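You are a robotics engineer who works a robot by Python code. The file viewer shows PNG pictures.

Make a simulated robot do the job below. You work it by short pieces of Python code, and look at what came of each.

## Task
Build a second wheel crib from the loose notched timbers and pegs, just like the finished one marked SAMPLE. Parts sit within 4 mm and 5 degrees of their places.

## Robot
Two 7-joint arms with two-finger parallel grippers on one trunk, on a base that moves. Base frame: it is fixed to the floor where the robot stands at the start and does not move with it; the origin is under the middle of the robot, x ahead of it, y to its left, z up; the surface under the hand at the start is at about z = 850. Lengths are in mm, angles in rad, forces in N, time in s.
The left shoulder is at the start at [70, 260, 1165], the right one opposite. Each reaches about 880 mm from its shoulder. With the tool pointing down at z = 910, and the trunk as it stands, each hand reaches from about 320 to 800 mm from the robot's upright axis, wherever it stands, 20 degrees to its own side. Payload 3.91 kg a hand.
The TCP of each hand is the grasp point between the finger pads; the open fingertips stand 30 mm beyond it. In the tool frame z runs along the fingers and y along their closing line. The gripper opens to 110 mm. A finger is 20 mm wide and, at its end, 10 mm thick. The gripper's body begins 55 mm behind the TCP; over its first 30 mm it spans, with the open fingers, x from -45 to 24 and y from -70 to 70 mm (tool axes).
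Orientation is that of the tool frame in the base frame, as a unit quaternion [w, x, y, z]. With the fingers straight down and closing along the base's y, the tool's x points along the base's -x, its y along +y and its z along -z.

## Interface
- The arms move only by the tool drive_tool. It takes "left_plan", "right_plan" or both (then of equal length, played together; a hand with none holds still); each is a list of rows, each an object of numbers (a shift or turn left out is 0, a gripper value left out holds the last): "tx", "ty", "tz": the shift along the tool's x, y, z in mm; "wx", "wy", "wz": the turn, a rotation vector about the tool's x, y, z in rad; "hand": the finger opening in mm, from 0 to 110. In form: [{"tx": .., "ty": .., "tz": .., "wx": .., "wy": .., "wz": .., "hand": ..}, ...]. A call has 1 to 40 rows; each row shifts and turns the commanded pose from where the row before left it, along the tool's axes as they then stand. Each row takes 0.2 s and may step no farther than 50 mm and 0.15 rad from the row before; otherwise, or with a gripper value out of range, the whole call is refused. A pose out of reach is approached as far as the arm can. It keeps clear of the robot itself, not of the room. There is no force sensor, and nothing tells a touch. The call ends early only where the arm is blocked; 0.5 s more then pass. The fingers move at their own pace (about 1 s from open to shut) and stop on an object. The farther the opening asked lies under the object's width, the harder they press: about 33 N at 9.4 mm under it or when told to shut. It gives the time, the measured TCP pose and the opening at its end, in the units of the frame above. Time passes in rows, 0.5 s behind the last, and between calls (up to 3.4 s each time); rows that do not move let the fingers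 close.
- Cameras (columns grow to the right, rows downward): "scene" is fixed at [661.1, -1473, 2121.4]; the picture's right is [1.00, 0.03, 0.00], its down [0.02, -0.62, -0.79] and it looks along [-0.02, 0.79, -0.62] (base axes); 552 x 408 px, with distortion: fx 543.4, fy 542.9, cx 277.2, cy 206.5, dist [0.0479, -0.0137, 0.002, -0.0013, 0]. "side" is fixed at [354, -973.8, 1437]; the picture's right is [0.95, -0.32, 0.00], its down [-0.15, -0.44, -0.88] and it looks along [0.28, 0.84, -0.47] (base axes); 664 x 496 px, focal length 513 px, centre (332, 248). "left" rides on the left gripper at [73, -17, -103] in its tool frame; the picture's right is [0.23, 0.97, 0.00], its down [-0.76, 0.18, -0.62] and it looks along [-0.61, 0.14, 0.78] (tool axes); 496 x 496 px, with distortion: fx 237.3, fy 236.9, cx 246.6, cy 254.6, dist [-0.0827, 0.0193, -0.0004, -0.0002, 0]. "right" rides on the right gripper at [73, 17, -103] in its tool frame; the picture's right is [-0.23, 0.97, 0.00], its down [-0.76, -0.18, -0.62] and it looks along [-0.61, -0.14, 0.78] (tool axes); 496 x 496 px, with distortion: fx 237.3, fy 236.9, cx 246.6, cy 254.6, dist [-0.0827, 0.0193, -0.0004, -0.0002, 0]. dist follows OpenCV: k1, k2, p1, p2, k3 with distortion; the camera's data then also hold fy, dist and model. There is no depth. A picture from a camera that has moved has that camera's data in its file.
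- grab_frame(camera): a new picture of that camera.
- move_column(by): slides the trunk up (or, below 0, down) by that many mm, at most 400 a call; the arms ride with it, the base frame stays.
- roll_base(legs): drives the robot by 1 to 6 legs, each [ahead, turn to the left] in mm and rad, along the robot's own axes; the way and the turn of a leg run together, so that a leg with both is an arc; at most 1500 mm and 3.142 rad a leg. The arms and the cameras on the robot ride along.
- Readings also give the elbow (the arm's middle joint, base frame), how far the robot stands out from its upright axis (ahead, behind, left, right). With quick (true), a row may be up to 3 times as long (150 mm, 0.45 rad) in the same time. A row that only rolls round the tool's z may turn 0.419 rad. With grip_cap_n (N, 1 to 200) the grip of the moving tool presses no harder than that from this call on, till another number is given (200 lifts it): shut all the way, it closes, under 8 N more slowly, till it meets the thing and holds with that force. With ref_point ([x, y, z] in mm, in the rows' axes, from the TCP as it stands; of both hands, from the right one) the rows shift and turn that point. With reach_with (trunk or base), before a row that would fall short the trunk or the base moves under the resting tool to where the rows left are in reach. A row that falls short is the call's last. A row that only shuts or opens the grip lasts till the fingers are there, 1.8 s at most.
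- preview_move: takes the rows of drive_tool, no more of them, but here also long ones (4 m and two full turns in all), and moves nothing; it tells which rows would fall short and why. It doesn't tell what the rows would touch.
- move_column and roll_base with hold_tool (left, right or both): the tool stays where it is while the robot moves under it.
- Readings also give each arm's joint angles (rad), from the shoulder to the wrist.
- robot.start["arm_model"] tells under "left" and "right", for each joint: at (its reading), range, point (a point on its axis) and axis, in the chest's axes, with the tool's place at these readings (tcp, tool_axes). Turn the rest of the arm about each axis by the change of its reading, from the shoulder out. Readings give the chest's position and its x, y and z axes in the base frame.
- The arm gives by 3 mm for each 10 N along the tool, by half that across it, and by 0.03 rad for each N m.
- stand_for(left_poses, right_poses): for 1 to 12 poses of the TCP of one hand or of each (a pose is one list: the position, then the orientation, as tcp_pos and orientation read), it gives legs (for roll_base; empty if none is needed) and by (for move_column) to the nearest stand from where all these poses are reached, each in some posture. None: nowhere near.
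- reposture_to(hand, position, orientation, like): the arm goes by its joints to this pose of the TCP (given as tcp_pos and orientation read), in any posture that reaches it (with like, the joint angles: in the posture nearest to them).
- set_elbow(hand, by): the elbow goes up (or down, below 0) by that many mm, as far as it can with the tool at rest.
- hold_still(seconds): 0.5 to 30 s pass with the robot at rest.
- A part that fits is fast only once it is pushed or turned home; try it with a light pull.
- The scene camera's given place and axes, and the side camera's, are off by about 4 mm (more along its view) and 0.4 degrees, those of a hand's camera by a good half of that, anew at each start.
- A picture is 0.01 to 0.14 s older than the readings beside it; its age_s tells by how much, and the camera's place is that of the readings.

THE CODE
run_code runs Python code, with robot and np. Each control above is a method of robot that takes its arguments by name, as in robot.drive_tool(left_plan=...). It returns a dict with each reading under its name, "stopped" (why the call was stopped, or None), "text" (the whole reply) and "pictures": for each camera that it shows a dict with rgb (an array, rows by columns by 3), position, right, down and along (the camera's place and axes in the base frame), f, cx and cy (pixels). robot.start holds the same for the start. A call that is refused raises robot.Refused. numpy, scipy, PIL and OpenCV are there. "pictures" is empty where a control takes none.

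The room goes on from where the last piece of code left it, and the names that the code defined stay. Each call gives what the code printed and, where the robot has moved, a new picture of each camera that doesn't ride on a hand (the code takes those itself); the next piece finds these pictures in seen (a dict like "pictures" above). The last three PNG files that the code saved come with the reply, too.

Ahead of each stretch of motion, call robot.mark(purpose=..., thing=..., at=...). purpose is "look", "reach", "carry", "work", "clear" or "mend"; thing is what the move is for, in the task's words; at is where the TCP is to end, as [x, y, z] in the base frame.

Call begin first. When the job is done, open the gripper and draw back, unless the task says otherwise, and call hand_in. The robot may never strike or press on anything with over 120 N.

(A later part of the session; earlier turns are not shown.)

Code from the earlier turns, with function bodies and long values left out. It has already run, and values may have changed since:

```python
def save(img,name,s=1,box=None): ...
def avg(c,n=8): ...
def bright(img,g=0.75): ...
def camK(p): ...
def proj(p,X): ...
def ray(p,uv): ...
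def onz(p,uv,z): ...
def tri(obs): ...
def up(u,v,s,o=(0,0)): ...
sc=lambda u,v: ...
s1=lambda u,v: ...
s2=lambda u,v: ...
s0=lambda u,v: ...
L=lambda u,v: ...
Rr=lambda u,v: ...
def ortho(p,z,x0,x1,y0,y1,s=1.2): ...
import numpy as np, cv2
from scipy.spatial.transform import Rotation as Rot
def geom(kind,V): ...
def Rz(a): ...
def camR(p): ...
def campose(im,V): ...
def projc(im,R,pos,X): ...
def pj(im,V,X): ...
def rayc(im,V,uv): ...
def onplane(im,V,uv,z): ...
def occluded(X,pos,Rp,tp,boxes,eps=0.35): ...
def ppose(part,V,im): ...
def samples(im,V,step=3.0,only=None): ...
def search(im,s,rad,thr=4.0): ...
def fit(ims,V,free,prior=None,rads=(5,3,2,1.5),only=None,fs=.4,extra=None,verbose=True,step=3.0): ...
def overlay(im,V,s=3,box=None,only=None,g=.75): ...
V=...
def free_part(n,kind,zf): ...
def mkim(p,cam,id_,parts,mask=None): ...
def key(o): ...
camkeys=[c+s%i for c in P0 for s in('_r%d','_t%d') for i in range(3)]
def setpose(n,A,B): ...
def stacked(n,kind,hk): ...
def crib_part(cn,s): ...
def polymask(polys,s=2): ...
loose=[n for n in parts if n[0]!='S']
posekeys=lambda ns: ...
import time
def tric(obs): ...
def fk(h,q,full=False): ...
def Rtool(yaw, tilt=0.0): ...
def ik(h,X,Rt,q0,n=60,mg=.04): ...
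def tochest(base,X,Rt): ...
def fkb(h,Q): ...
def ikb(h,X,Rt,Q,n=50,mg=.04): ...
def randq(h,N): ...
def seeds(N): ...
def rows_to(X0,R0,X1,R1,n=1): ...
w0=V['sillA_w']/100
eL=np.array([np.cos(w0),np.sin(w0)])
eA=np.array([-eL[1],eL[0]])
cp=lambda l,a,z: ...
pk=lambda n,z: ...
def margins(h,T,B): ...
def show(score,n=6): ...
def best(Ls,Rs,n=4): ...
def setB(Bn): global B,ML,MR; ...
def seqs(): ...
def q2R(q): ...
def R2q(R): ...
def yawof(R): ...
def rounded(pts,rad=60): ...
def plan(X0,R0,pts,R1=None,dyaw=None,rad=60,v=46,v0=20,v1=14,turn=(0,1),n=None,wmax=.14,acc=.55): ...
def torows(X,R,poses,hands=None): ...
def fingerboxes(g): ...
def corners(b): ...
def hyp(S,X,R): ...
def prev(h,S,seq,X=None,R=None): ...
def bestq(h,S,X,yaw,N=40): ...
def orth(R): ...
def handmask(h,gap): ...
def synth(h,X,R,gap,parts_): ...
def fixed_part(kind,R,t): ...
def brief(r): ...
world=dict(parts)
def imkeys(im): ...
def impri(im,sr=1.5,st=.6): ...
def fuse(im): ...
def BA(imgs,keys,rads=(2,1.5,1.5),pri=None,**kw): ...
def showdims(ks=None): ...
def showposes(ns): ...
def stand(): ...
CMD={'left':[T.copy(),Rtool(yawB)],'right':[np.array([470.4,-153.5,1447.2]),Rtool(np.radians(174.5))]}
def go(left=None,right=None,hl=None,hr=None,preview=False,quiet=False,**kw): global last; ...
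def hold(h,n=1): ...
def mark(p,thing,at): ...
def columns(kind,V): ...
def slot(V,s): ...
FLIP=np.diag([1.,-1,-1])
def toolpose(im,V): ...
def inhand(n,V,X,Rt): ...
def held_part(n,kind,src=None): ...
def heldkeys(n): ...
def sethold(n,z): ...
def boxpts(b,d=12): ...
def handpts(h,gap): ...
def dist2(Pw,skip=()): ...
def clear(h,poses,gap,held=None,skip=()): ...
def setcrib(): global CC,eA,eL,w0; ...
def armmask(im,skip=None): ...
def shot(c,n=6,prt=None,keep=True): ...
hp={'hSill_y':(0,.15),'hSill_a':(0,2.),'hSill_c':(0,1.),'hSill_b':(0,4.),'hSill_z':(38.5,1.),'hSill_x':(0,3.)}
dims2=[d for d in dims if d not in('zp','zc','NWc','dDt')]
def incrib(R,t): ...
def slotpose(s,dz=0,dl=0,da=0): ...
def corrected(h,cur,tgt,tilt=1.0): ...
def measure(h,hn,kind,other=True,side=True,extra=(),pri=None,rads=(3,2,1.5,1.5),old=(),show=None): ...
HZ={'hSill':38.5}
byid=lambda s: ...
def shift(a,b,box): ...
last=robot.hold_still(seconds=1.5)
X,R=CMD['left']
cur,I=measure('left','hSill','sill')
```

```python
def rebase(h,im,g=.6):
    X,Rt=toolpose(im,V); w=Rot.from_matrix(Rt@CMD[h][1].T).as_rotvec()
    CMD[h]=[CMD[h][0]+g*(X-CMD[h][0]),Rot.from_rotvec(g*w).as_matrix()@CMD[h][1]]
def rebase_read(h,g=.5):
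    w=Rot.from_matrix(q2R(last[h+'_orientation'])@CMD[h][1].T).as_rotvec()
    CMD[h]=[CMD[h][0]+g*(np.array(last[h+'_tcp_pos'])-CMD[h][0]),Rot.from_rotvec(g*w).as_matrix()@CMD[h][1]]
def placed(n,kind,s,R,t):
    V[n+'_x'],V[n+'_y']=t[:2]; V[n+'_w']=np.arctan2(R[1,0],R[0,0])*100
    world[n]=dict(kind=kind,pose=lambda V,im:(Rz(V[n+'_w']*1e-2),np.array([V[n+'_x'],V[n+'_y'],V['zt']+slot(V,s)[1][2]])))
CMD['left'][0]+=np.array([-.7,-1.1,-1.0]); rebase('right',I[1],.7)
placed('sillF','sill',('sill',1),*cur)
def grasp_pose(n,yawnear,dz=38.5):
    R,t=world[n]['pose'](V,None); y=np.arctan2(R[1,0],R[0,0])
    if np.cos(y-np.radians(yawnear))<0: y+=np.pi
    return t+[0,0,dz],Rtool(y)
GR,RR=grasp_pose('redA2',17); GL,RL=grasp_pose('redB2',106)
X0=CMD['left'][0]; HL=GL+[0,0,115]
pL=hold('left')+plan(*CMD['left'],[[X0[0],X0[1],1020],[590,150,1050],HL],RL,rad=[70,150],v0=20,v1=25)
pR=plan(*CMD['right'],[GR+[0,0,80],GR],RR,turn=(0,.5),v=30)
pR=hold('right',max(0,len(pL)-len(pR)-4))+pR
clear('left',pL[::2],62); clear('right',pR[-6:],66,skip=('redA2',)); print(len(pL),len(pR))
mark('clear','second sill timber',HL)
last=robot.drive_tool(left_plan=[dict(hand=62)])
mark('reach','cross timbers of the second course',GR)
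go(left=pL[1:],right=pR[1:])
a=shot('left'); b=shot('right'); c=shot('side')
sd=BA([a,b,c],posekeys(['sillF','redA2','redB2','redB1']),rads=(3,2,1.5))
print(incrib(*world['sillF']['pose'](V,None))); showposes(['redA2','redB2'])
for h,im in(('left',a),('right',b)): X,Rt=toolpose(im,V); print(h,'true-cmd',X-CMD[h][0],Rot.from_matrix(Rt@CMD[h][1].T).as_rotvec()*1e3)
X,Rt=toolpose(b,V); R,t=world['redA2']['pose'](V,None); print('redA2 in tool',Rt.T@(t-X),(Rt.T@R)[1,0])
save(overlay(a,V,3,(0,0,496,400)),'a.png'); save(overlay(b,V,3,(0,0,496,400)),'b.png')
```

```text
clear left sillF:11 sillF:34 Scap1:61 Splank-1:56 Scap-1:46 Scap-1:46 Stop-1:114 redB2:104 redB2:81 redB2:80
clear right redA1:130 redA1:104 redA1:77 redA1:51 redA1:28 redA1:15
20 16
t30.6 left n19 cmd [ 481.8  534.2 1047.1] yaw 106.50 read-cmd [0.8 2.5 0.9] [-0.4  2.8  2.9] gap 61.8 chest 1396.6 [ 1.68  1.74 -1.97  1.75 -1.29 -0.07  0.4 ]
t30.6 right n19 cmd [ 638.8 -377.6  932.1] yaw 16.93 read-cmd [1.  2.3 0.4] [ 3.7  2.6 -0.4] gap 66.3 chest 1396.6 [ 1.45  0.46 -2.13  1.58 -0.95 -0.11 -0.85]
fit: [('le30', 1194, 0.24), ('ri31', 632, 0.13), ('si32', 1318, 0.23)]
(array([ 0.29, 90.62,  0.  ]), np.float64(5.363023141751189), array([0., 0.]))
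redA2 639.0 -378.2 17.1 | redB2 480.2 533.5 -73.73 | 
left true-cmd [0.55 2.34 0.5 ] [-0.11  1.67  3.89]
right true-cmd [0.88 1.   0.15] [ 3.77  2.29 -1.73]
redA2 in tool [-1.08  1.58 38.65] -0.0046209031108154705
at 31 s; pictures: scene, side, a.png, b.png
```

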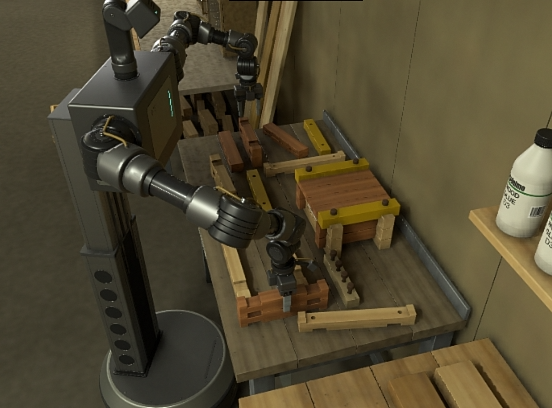

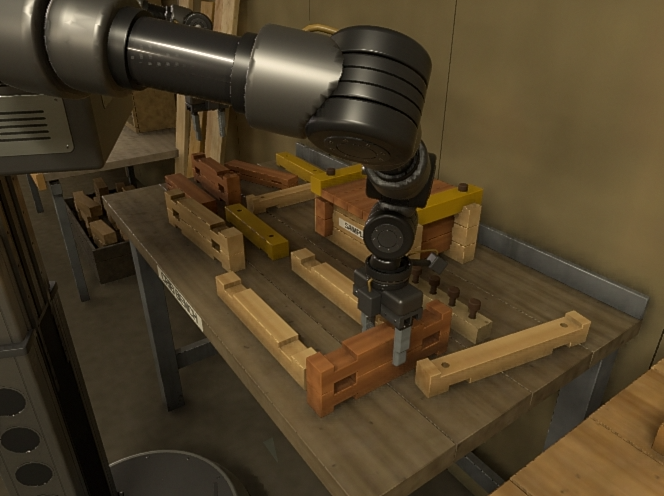

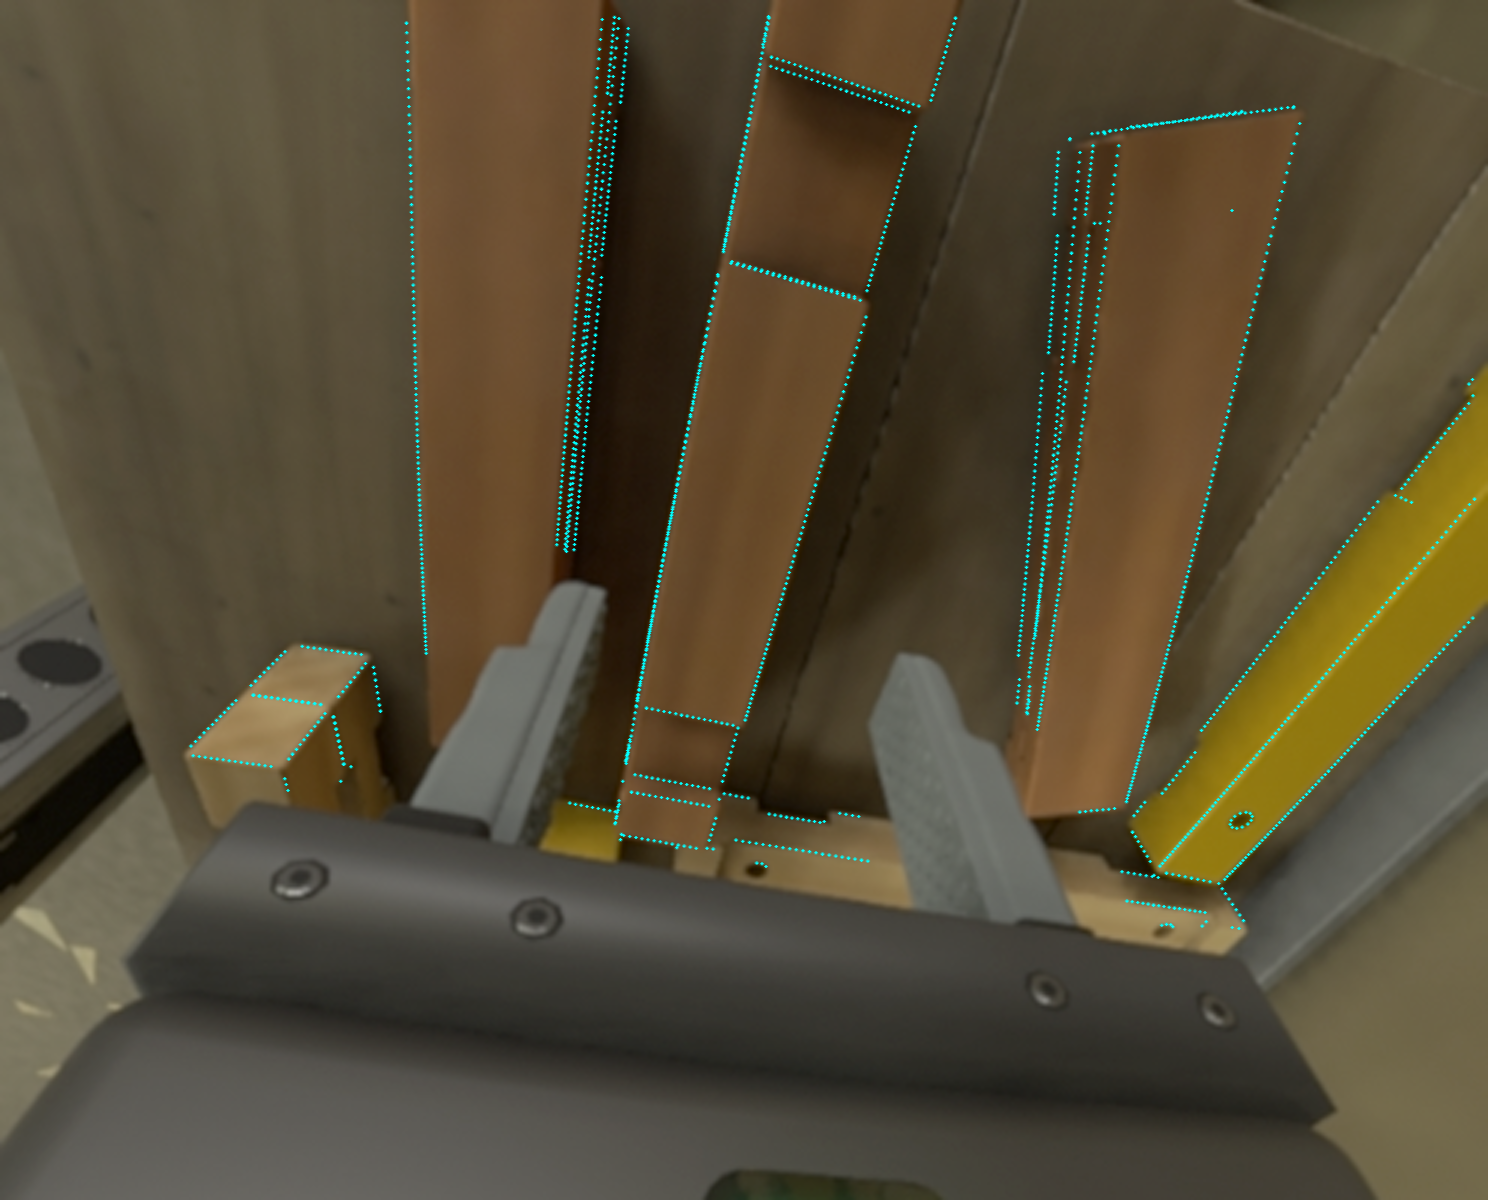

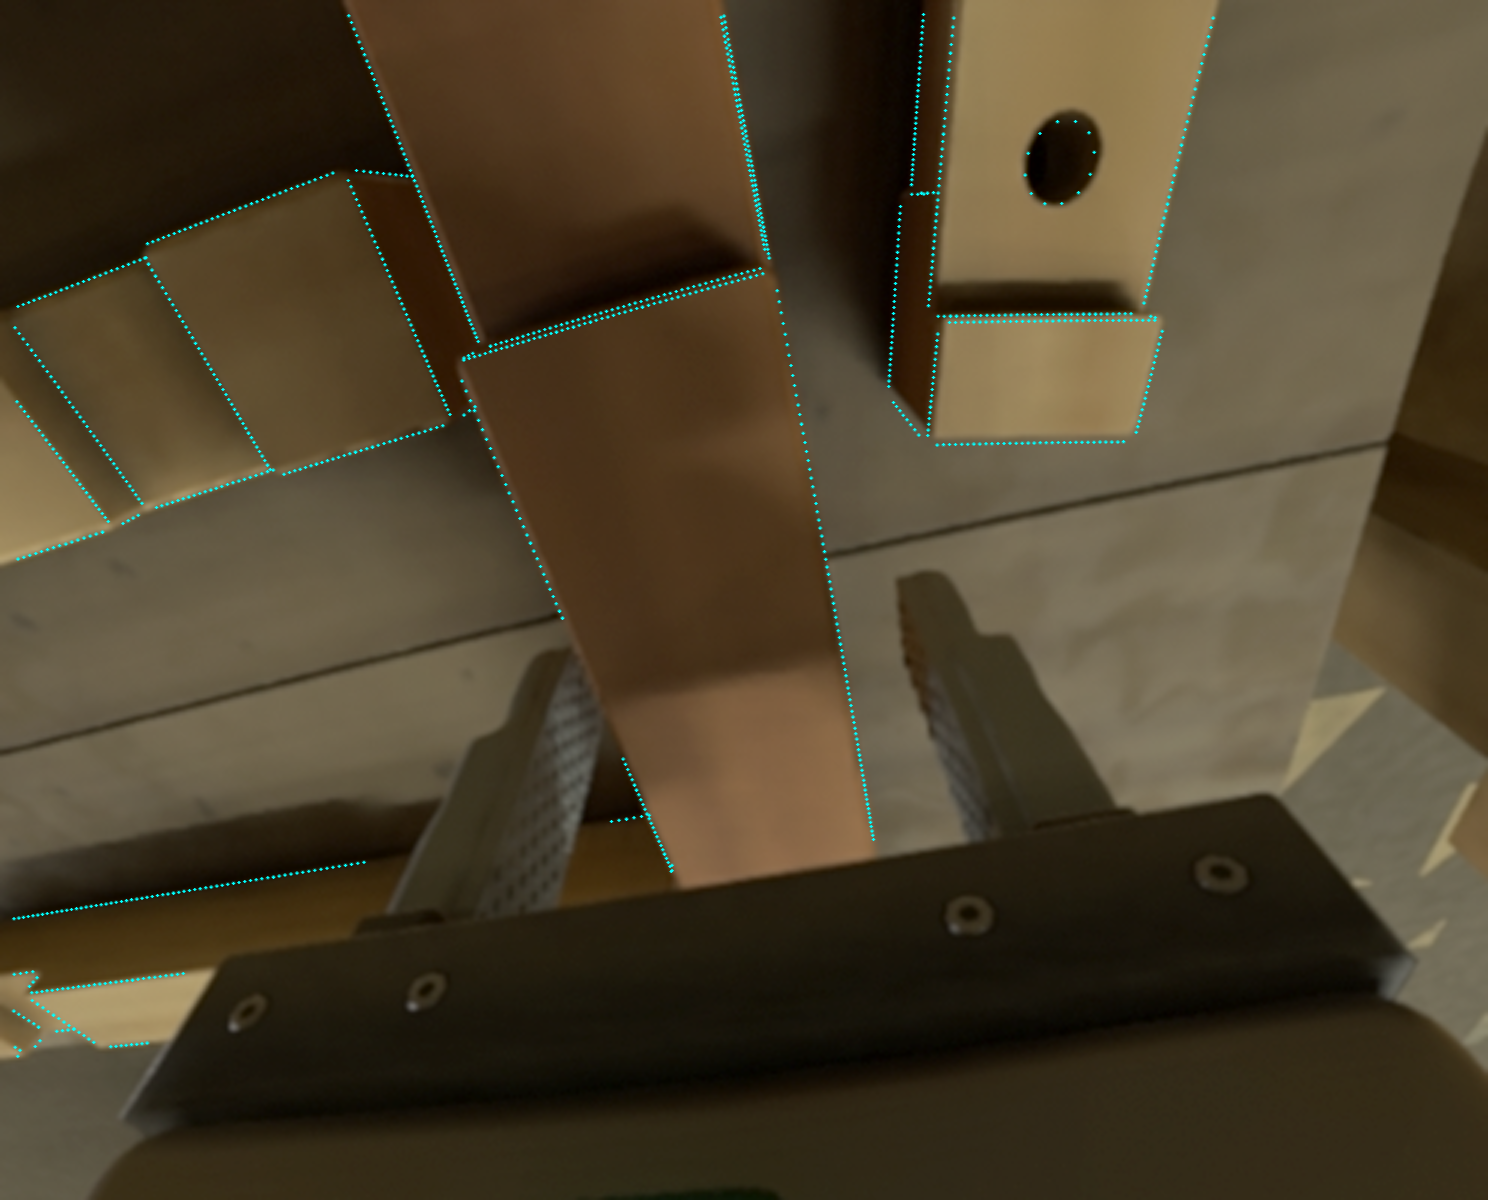

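```python
print('side shift left end',shift(byid('si29'),c,(286,243,318,280)),'sillA',shift(byid('si29'),c,(210,265,250,305)))
KEEP=[byid(s) for s in('sc0','si0','le0','ri0','le1','ri2','le3','le4','le6','ri7','le27','ri28')]+[a,b,c]
t=time.time()
sd=BA(KEEP,posekeys(loose+['smp','sillF'])+dims2+camkeys+heldkeys('hSill'),rads=(2.5,1.5,1.5),pri=hp); print(time.time()-t)
showdims(); print(np.array([V[k] for k in camkeys]).reshape(4,6))
V['crib_w']=V['sillA_w']; setcrib(); V['crib_x'],V['crib_y']=np.array([V['sillA_x'],V['sillA_y']])+90*eA; setcrib()
print('released',incrib(*world['sillF']['pose'](V,None))); im=byid('le27'); print('held',incrib(*im['parts']['hSill']['pose'](V,im)))
showposes(['sillA','sillF','redA2','redB2']); print({k:round(float(sd[k]),2) for k in posekeys(['sillA','sillF'])})
save(overlay(b,V,8,(0,30,180,200)),'a.png'); save(overlay(c,V,8,(205,235,400,395)),'b.png')
```

```text
side shift left end [-0.17  0.03] sillA [-0.01  0.  ]
fit: [('sc0', 1242, 0.15), ('si0', 2058, 0.21), ('le0', 1507, 0.2), ('ri0', 871, 0.22), ('le1', 1719, 0.2), ('ri2', 1174, 0.2), ('le3', 935, 0.21), ('le4', 641, 0.17), ('le6', 717, 0.16), ('ri7', 825, 0.15), ('le27', 460, 0.17), ('ri28', 837, 0.15), ('le30', 1233, 0.2), ('ri31', 664, 0.14), ('si32', 1325, 0.22)]
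26.909485340118408
H 44.4(0.1) W 39.8(0.0) D 10.9(0.0) NW 41.0(0.1) L1 339.9(0.2) L2 269.9(0.3) a 109.9(0.1) b 89.9(0.1) h 127.3(0.2) r 149.9(0.2) Dr 8.9(0.1) Lc 269.7(0.5) Wc 44.6(0.2) Hc 38.1(0.2) Dc 6.0(0.4) NWc 41.9(0.0) Lp 270.6(0.4) Wp 51.9(0.1) Hp 19.1(0.1) rh 6.0(0.1) Lb 210.4(0.6) Wb 41.1(0.5) Hb 33.2(0.4) zt 849.9(0.8) pp 50.7(0.3) Dp 4.7(0.3) NWp 43.1(2.0) dHt -0.5(0.3) dDt -0.2(0.0) zc -2.0(0.0) zp 0.0(0.0)
[[-3.83 -2.85  4.88 -1.65 -2.48  5.22]
 [-3.51 -1.25 -1.06  0.67 -1.89  1.2 ]
 [ 4.38 -0.91 -1.64 -0.82 -1.12 -2.93]
 [-2.67  1.01 -1.65  1.2  -1.38  0.25]]
released (array([ 0.09, 90.43,  0.  ]), np.float64(3.389100785578858), array([0., 0.]))
held (array([-0.09, 90.34, -0.71]), np.float64(0.2598244245826109), array([0.01, 0.08]))
sillA 478.0 -203.7 -73.33 | sillF 650.9 -152.1 106.86 | redA2 638.9 -377.5 17.0 | redB2 480.6 533.8 -73.66 | 
{'sillA_x': 0.26, 'sillA_y': 0.29, 'sillA_w': 0.09, 'sillF_x': 0.32, 'sillF_y': 0.31, 'sillF_w': 0.15}
at 31 s; pictures: a.png, b.png
```

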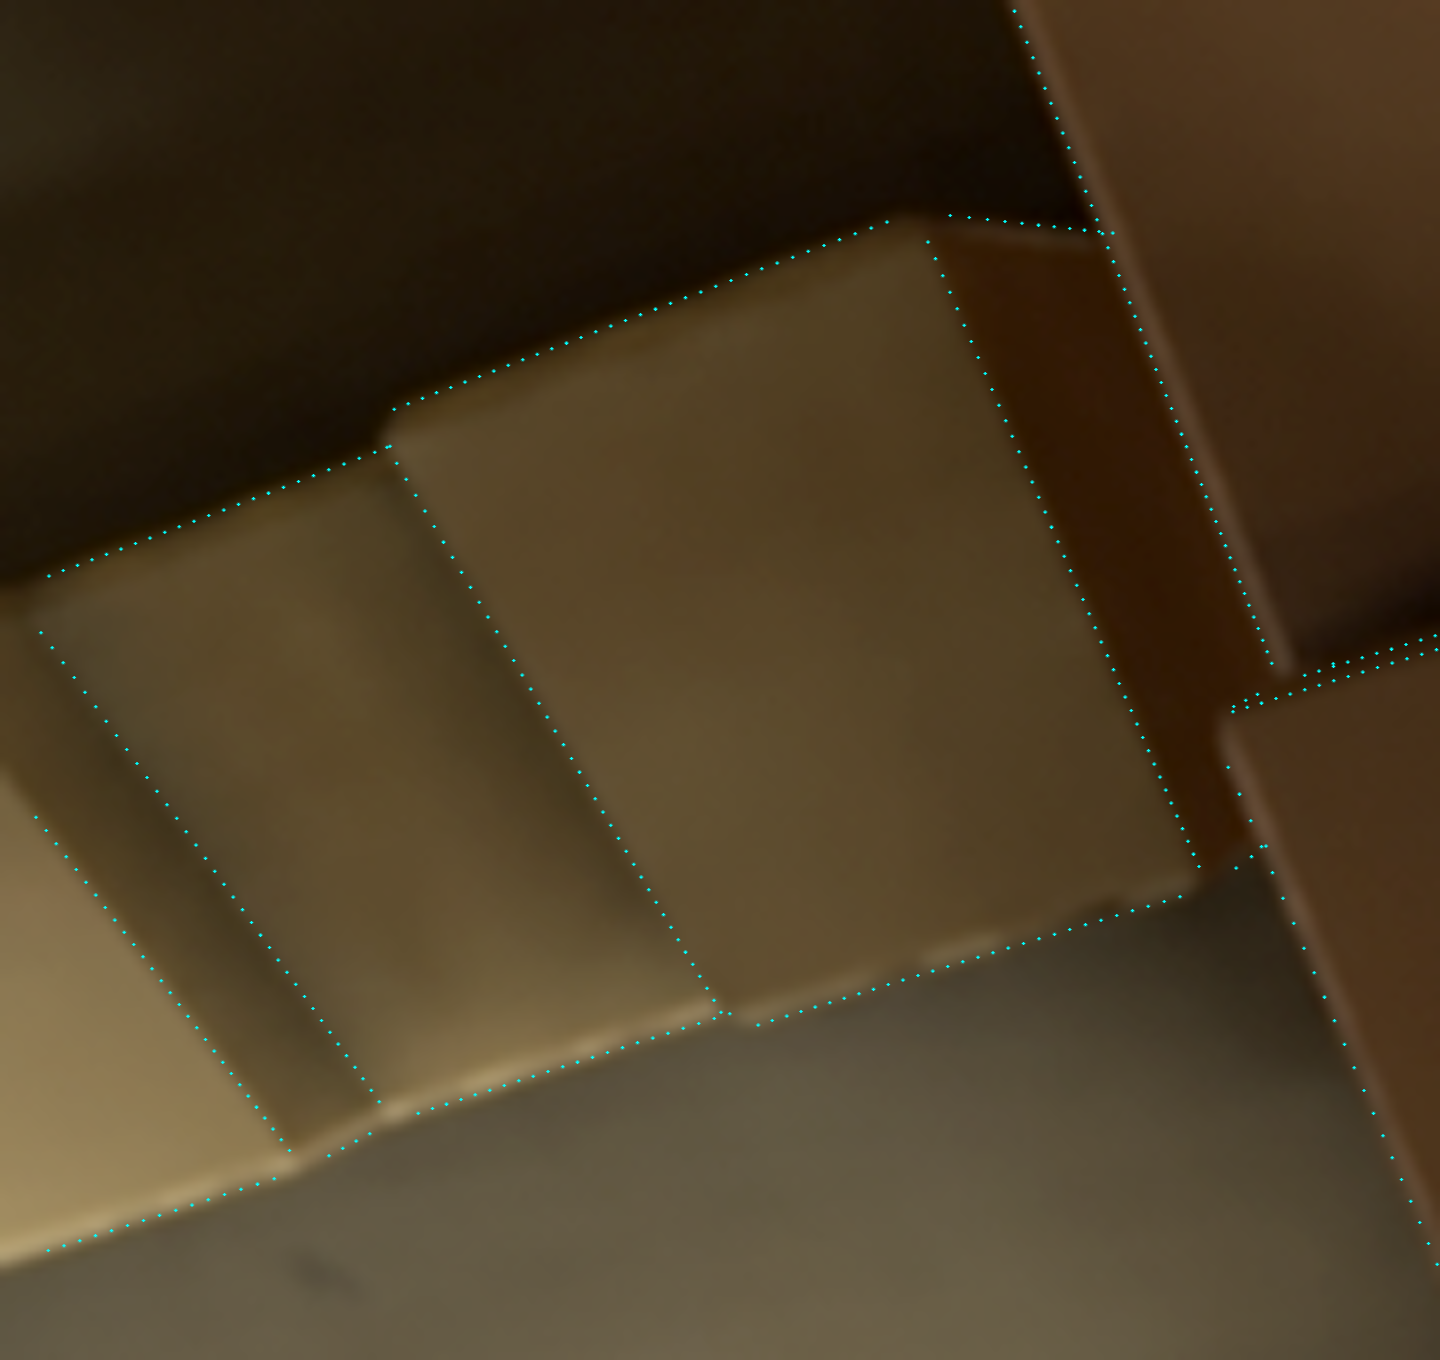

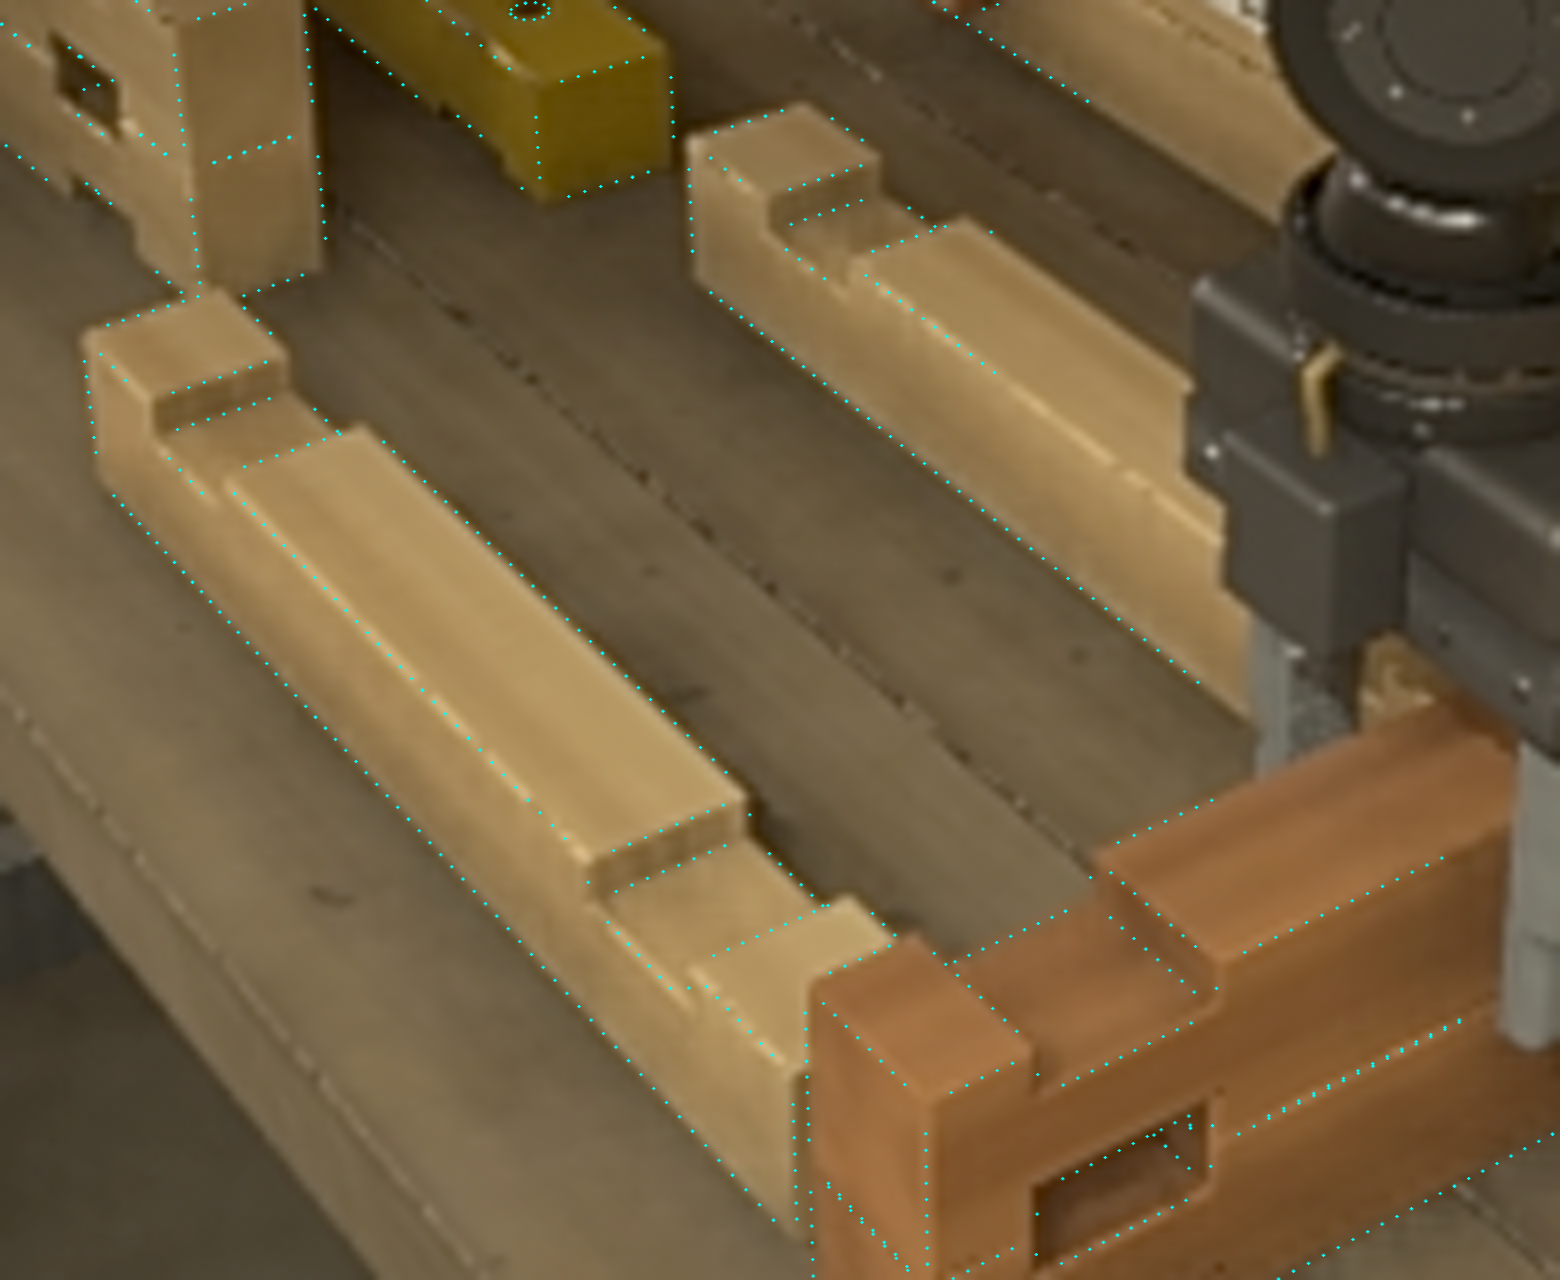

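```python
rebase('left',a,.5); rebase('right',b,.5)
GL,RL=grasp_pose('redB2',106); GR,RR=grasp_pose('redA2',17)
mark('reach','cross timbers of the second course',GL)
pL=plan(*CMD['left'],[GL+[0,0,60],GL],RL,turn=(0,.5))
go(left=pL,right=[(GR,RR)],hr={1:0})
last=robot.drive_tool(left_plan=[dict(hand=0)]); print(last['left_finger_gap'],last['right_finger_gap'])
world.pop('redA2'); world.pop('redB2'); sethold('hR1',38.5); sethold('hR2',38.5); HZ.update(hR1=38.5,hR2=38.5)
def toolfor(hn,tgt,yawnear):
    Rs,ts=tgt; Rp,tp=inhand(hn,V,np.zeros(3),np.eye(3))
    Rp=Rot.from_rotvec([0,0,V[hn+'_c']*1e-3]).as_matrix()@FLIP
    if np.cos(yawof(Rs)-np.radians(yawnear))<0: Rs=Rs@Rz(np.pi)
    Rt=Rs@Rp.T; return ts-Rt@tp,Rt
XH,RH=toolfor('hR1',slotpose(('red1',-1),28,da=0.0),17)
X0=CMD['left'][0]
pL=plan(*CMD['left'],[[X0[0],X0[1],1010],[565,330,1015],[570,60,1010],XH+[0,0,50],XH],RH,rad=[50,120,100,35],v0=12,v1=8,turn=(.15,.8))
X0=CMD['right'][0]
pR=plan(*CMD['right'],[[X0[0],X0[1],1000],cp(185,0,1020)],Rtool(w0+np.pi/2),v0=10,v1=10,v=20,rad=40)
pR=hold('right',len(pL)-len(pR)-2)+pR
clear('left',pL,40,('hR1','red')); clear('right',pR[-8:],40,('hR2','red')); print(go(left=pL,right=pR,preview=True))
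```

```text
t31.9 left n4 cmd [480.6 533.8 932.8] yaw 106.34 read-cmd [ 2.   1.7 -0.4] [-1.6  1.2  1.3] gap 61.8 chest 1396.6 [ 1.43  1.54 -2.26  1.6  -0.74 -0.02  0.43]
t31.9 right n4 cmd [ 638.9 -377.5  932.8] yaw 17.00 read-cmd [ 1.2  0.1 -0.2] [3.7 2.6 4.3] gap 39.9 chest 1396.6 [ 1.45  0.46 -2.14  1.58 -0.95 -0.11 -0.86]
39.6 39.9
clear left redB1:16 redB1:42 redB1:74 redB1:79 redB1:80 redB1:80 redB1:81 mid2:76 mid2:60 mid2:47 mid2:38 mid2:36 Stop-1:28 Scap-1:0 Scap-1:0 Splank-3:12 Splank-1:34 sillF:54 sillF:32 sillA:16 sillF:6
clear right redA1:0 redA1:0 redA1:12 redA1:30 redA1:49 redA1:66 redA1:80 redA1:87
every row is in reach
at 33 s; pictures: scene, side
```

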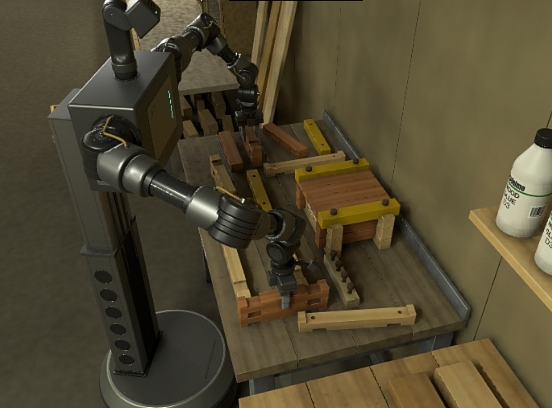

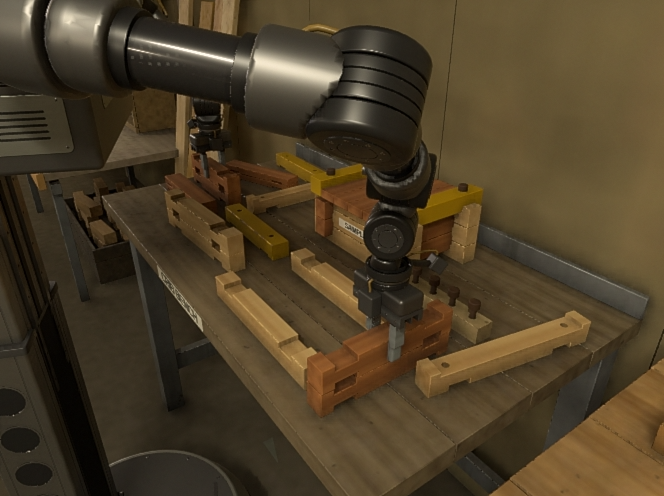

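```python
X0=CMD['left'][0]
pL=plan(*CMD['left'],[[X0[0],X0[1],1010],[525,300,1015],[515,60,1010],XH+[0,0,50],XH],RH,rad=[50,120,100,35],v0=12,v1=8,turn=(.2,.85))
X0=CMD['right'][0]
pR=plan(*CMD['right'],[[X0[0],X0[1],1000],cp(185,0,1020)],Rtool(w0+np.pi/2),v0=10,v1=10,v=20,rad=40)
pR=hold('right',len(pL)-len(pR)-2)+pR
def clear(h,poses,gap,held=None,skip=(),show=True):
    Hp=handpts(h,gap); out=[]
    if held: Pp=np.vstack([boxpts(b) for b in geom(held[1],V)[2]])
    for X,R in poses:
        Pw=Hp@R.T+X
        if held: Rp,tp=inhand(held[0],V,X,R); Pw=np.vstack([Pw,Pp@Rp.T+tp])
        out.append(dist2(Pw,skip))
    if show: print('clear',h,' '.join('%s:%.0f'%(n,d) for d,n in out))
    return [d for d,n in out]
dd=clear('left',pL,40,('hR1','red'))
assert min(dd[:-2])>15
mark('carry','left cross timber, second course',XH-[0,0,28])
go(left=pL,right=pR)
cur,I=measure('left','hR1','red',other=False)
save(overlay(I[0],V,3,(0,0,496,400)),'a.png'); save(overlay(I[1],V,6,(190,200,420,400)),'b.png')
```

```text
clear left redB1:16 redB1:45 redB1:75 redB1:79 redB1:80 redB1:80 mid2:64 mid2:46 mid2:37 mid2:36 mid2:36 mid2:35 mid2:34 mid2:31 mid2:28 mid2:47 sillA:56 sillF:33 sillF:16 sillF:6
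t37.7 left n20 cmd [532.7 -72.6 939. ] yaw 16.67 read-cmd [-0.3 -1.2  1.1] [ 0.6 -4.  -4. ] gap 39.6 chest 1398.7 [ 1.35  0.06 -2.04  1.85 -1.16 -0.35  0.58]
t37.7 right n20 cmd [ 617.3 -355.1 1020. ] yaw 16.67 read-cmd [ 1.2 -1.2 -2.1] [ 3.7  2.6 -2. ] gap 39.9 chest 1398.7 [ 1.6   0.5  -2.07  1.84 -1.09 -0.1  -0.64]
fit: [('le33', 773, 0.22), ('si34', 1167, 0.25)]
held in crib frame [-108.05   -1.45   53.11] yaw -4.5 mrad tilt [-0.2 -3. ] | in hand [-0.68 -0.1  38.2   0.19 -0.29 -0.63] | true-cmd [-0.3 -2.2  2.3] [ 0.6 -3.2 -5.1] | corr [-0.4 -0.5  0.5 -0.3  0.6 -1. ]
at 38 s; pictures: scene, side, a.png, b.png
```

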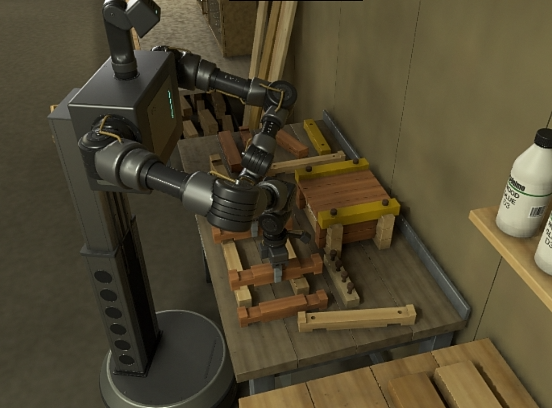

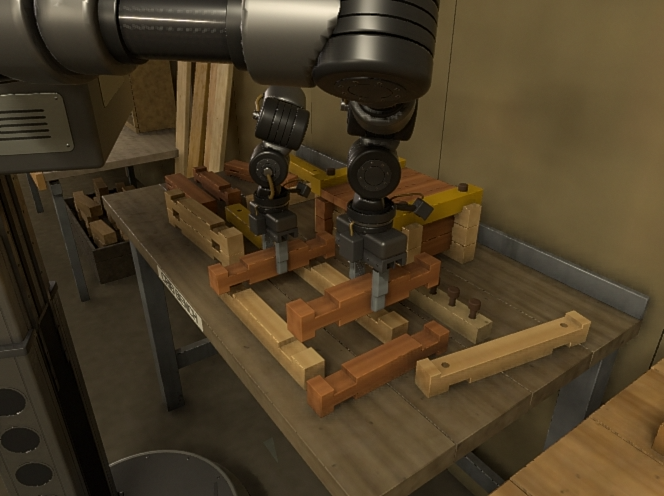

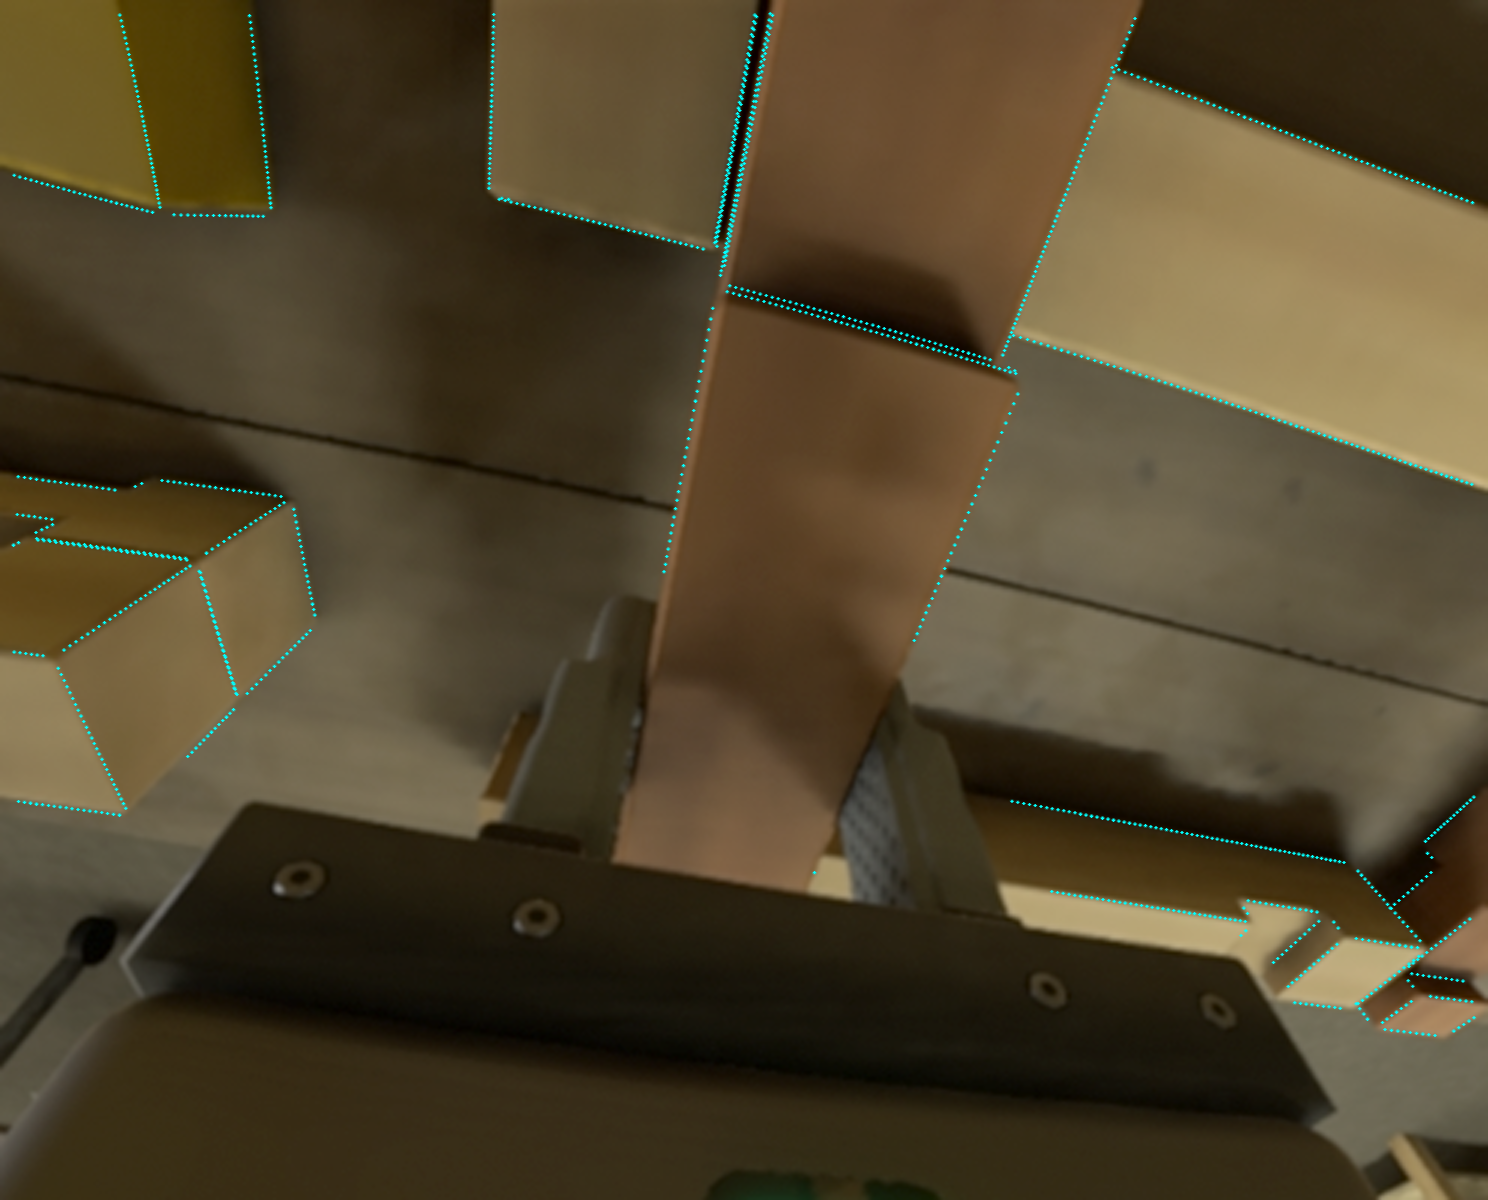

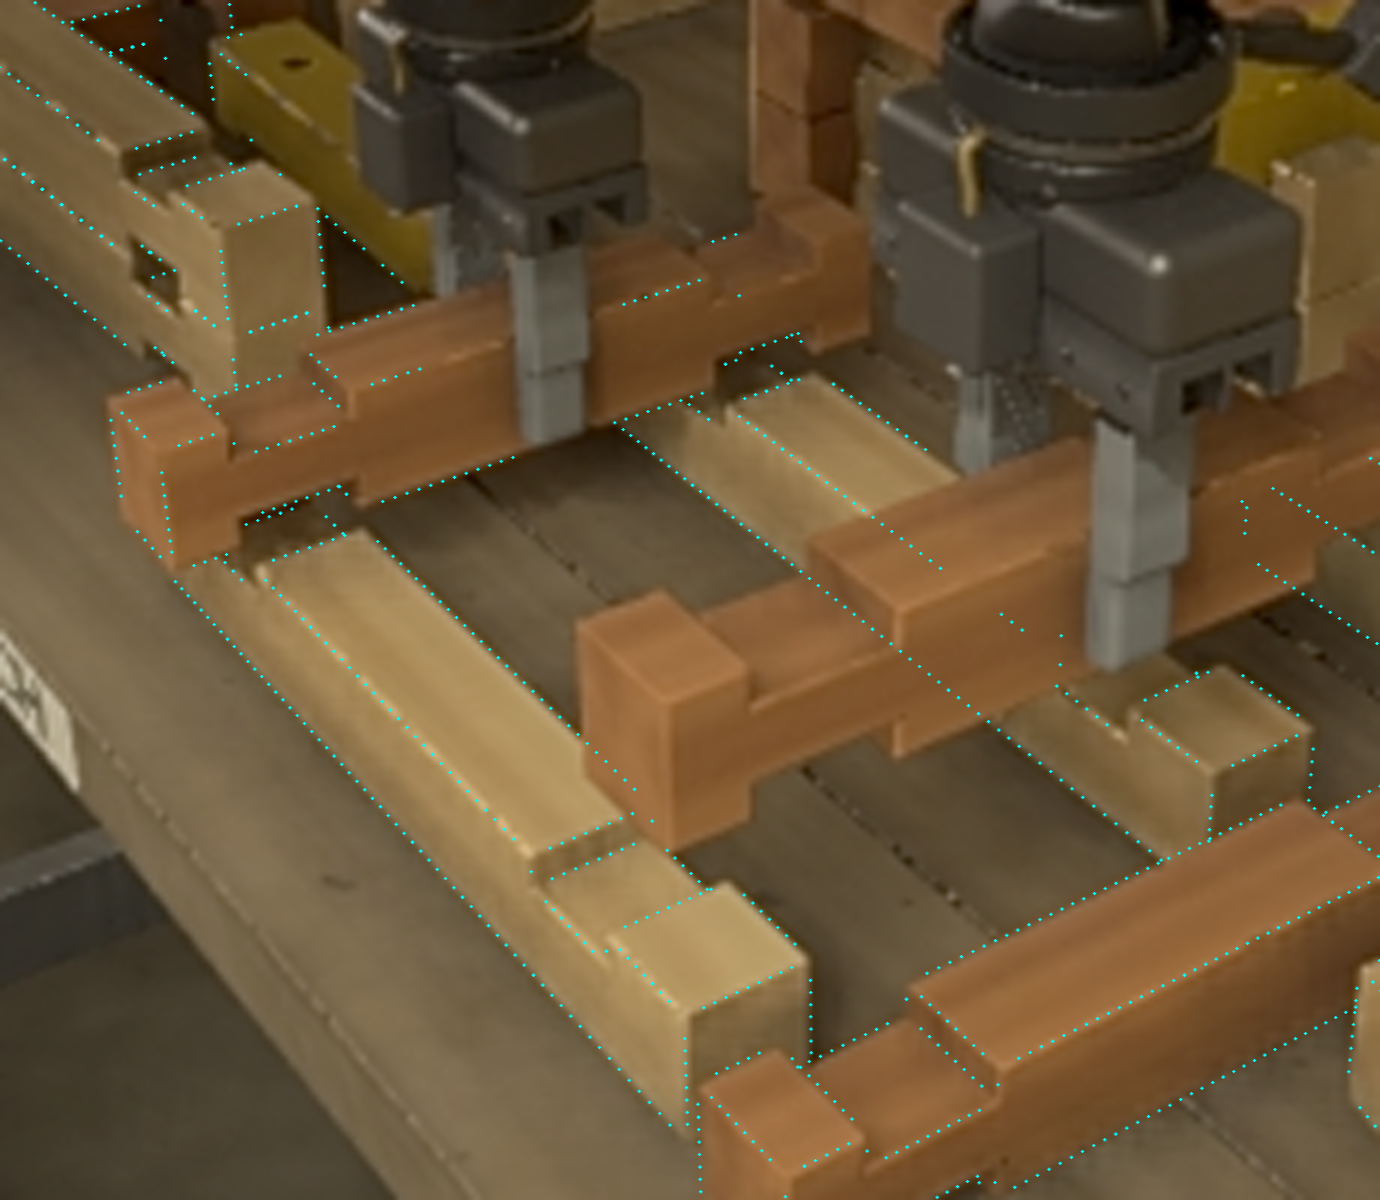

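```python
_geom0=geom; _conc={}
def geom(kind,V):
    E0,E1,boxes,nl=_geom0(kind,V); n=nl//3
    if kind not in _conc:
        q=E0[:n][:,[0,2]]; u=q-np.roll(q,1,0); v=np.roll(q,-1,0)-q
        cc=(u[:,0]*v[:,1]-u[:,1]*v[:,0])<0
        keep=np.ones(len(E0),bool); keep[2*n:3*n]=~cc; _conc[kind]=(keep,int(cc.sum()))
    keep,k=_conc[kind]
    return E0[keep],E1[keep],boxes,nl-k
HELD={'left':('hR1','red'),'right':('hR2','red')}
def loadmask(im,h):
    if not HELD.get(h): return
    hn,kind=HELD[h]; Rp,tp=inhand(hn,V,np.array(last[h+'_tcp_pos']),q2R(last[h+'_orientation'])); R,pos=campose(im,V); occ=np.zeros_like(im['mask'])
    for b in geom(kind,V)[2]:
        Pw=boxpts(b+np.array([[-3]*3,[3]*3]))@Rp.T+tp; Xc=(Pw-pos)@R.T; ok=(Xc[:,2]>5)&(np.hypot(Xc[:,0],Xc[:,1])<2.3*Xc[:,2])
        if ok.sum()>2: cv2.fillConvexPoly(occ,cv2.convexHull(np.round(projc(im,R,pos,Pw[ok])).astype(np.int32)),1)
    im['mask']=im['mask']*(1-cv2.dilate(occ,np.ones((5,5),np.uint8)))
OTHER={'left':'right','right':'left'}
def refit(h,hn,I,extra=(),pri=None,rads=(5,3,2,1.5),old=()):
    a=I[0]; ks=heldkeys(hn)+list(extra); pr={hn+'_y':(0,.2),hn+'_a':(0,2.),hn+'_c':(0,1.2),hn+'_b':(0,3.),hn+'_z':(HZ[hn],.8),hn+'_x':(0,3.)}
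    for im in I:
        if im['cam']!='side': ks+=imkeys(im); pr.update(impri(im,1.,.7))
    for k in extra: pr[k]=(V[k],.15 if k.endswith('_w') else .4)
    pr.update(pri or {})
    fit(I+list(old),V,ks,pr,rads=rads)
    cur=a['parts'][hn]['pose'](V,a); d,ye,tl=incrib(*cur); X,Rt=toolpose(a,V)
    print('held in crib frame',d,'yaw %.1f mrad'%ye,'tilt',tl.round(1),'| in hand',np.array([V[k] for k in heldkeys(hn)]),'| true-cmd',(X-CMD[h][0]).round(1),(Rot.from_matrix(Rt@CMD[h][1].T).as_rotvec()*1e3).round(1),'| corr',np.array([V[k] for k in imkeys(a)]).round(1))
    return cur
def measure(h,other=False,side=True,**kw):
    hn,kind=HELD[h]; a=shot(h); a['parts'][hn]=held_part(hn,kind); I=[a]
    for c in ([OTHER[h]] if other else [])+(['side'] if side else []):
        b=shot(c); b['parts'][hn]=held_part(hn,kind,a); b['dep']=(a['id'],); I.append(b)
    for im in I: loadmask(im,OTHER[h])
    return refit(h,hn,I,**kw),I
for im in I: loadmask(im,'right')
cur=refit('left','hR1',I,extra=posekeys(['sillA','sillF']))
for n in('sillA','sillF'): print(n,incrib(*world[n]['pose'](V,None)))
save(overlay(I[0],V,5,(140,0,496,200)),'a.png')
```

```text
fit: [('le33', 772, 0.22), ('si34', 1078, 0.26)]
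held in crib frame [-108.29   -2.56   53.06] yaw -3.7 mrad tilt [-0.1 -3. ] | in hand [-1.65 -0.14 38.07  0.63 -0.11 -0.98] | true-cmd [-0.5 -2.   2.1] [ 0.2 -3.2 -4.7] | corr [-0.6  0.   0.3 -0.6  0.5 -0.9]
sillA (array([  0.06, -89.88,   0.  ]), np.float64(0.13473945026731826), array([0., 0.]))
sillF (array([-0.08, 90.26,  0.  ]), np.float64(2.9540306322322074), array([0., 0.]))
at 38 s; pictures: a.png
```

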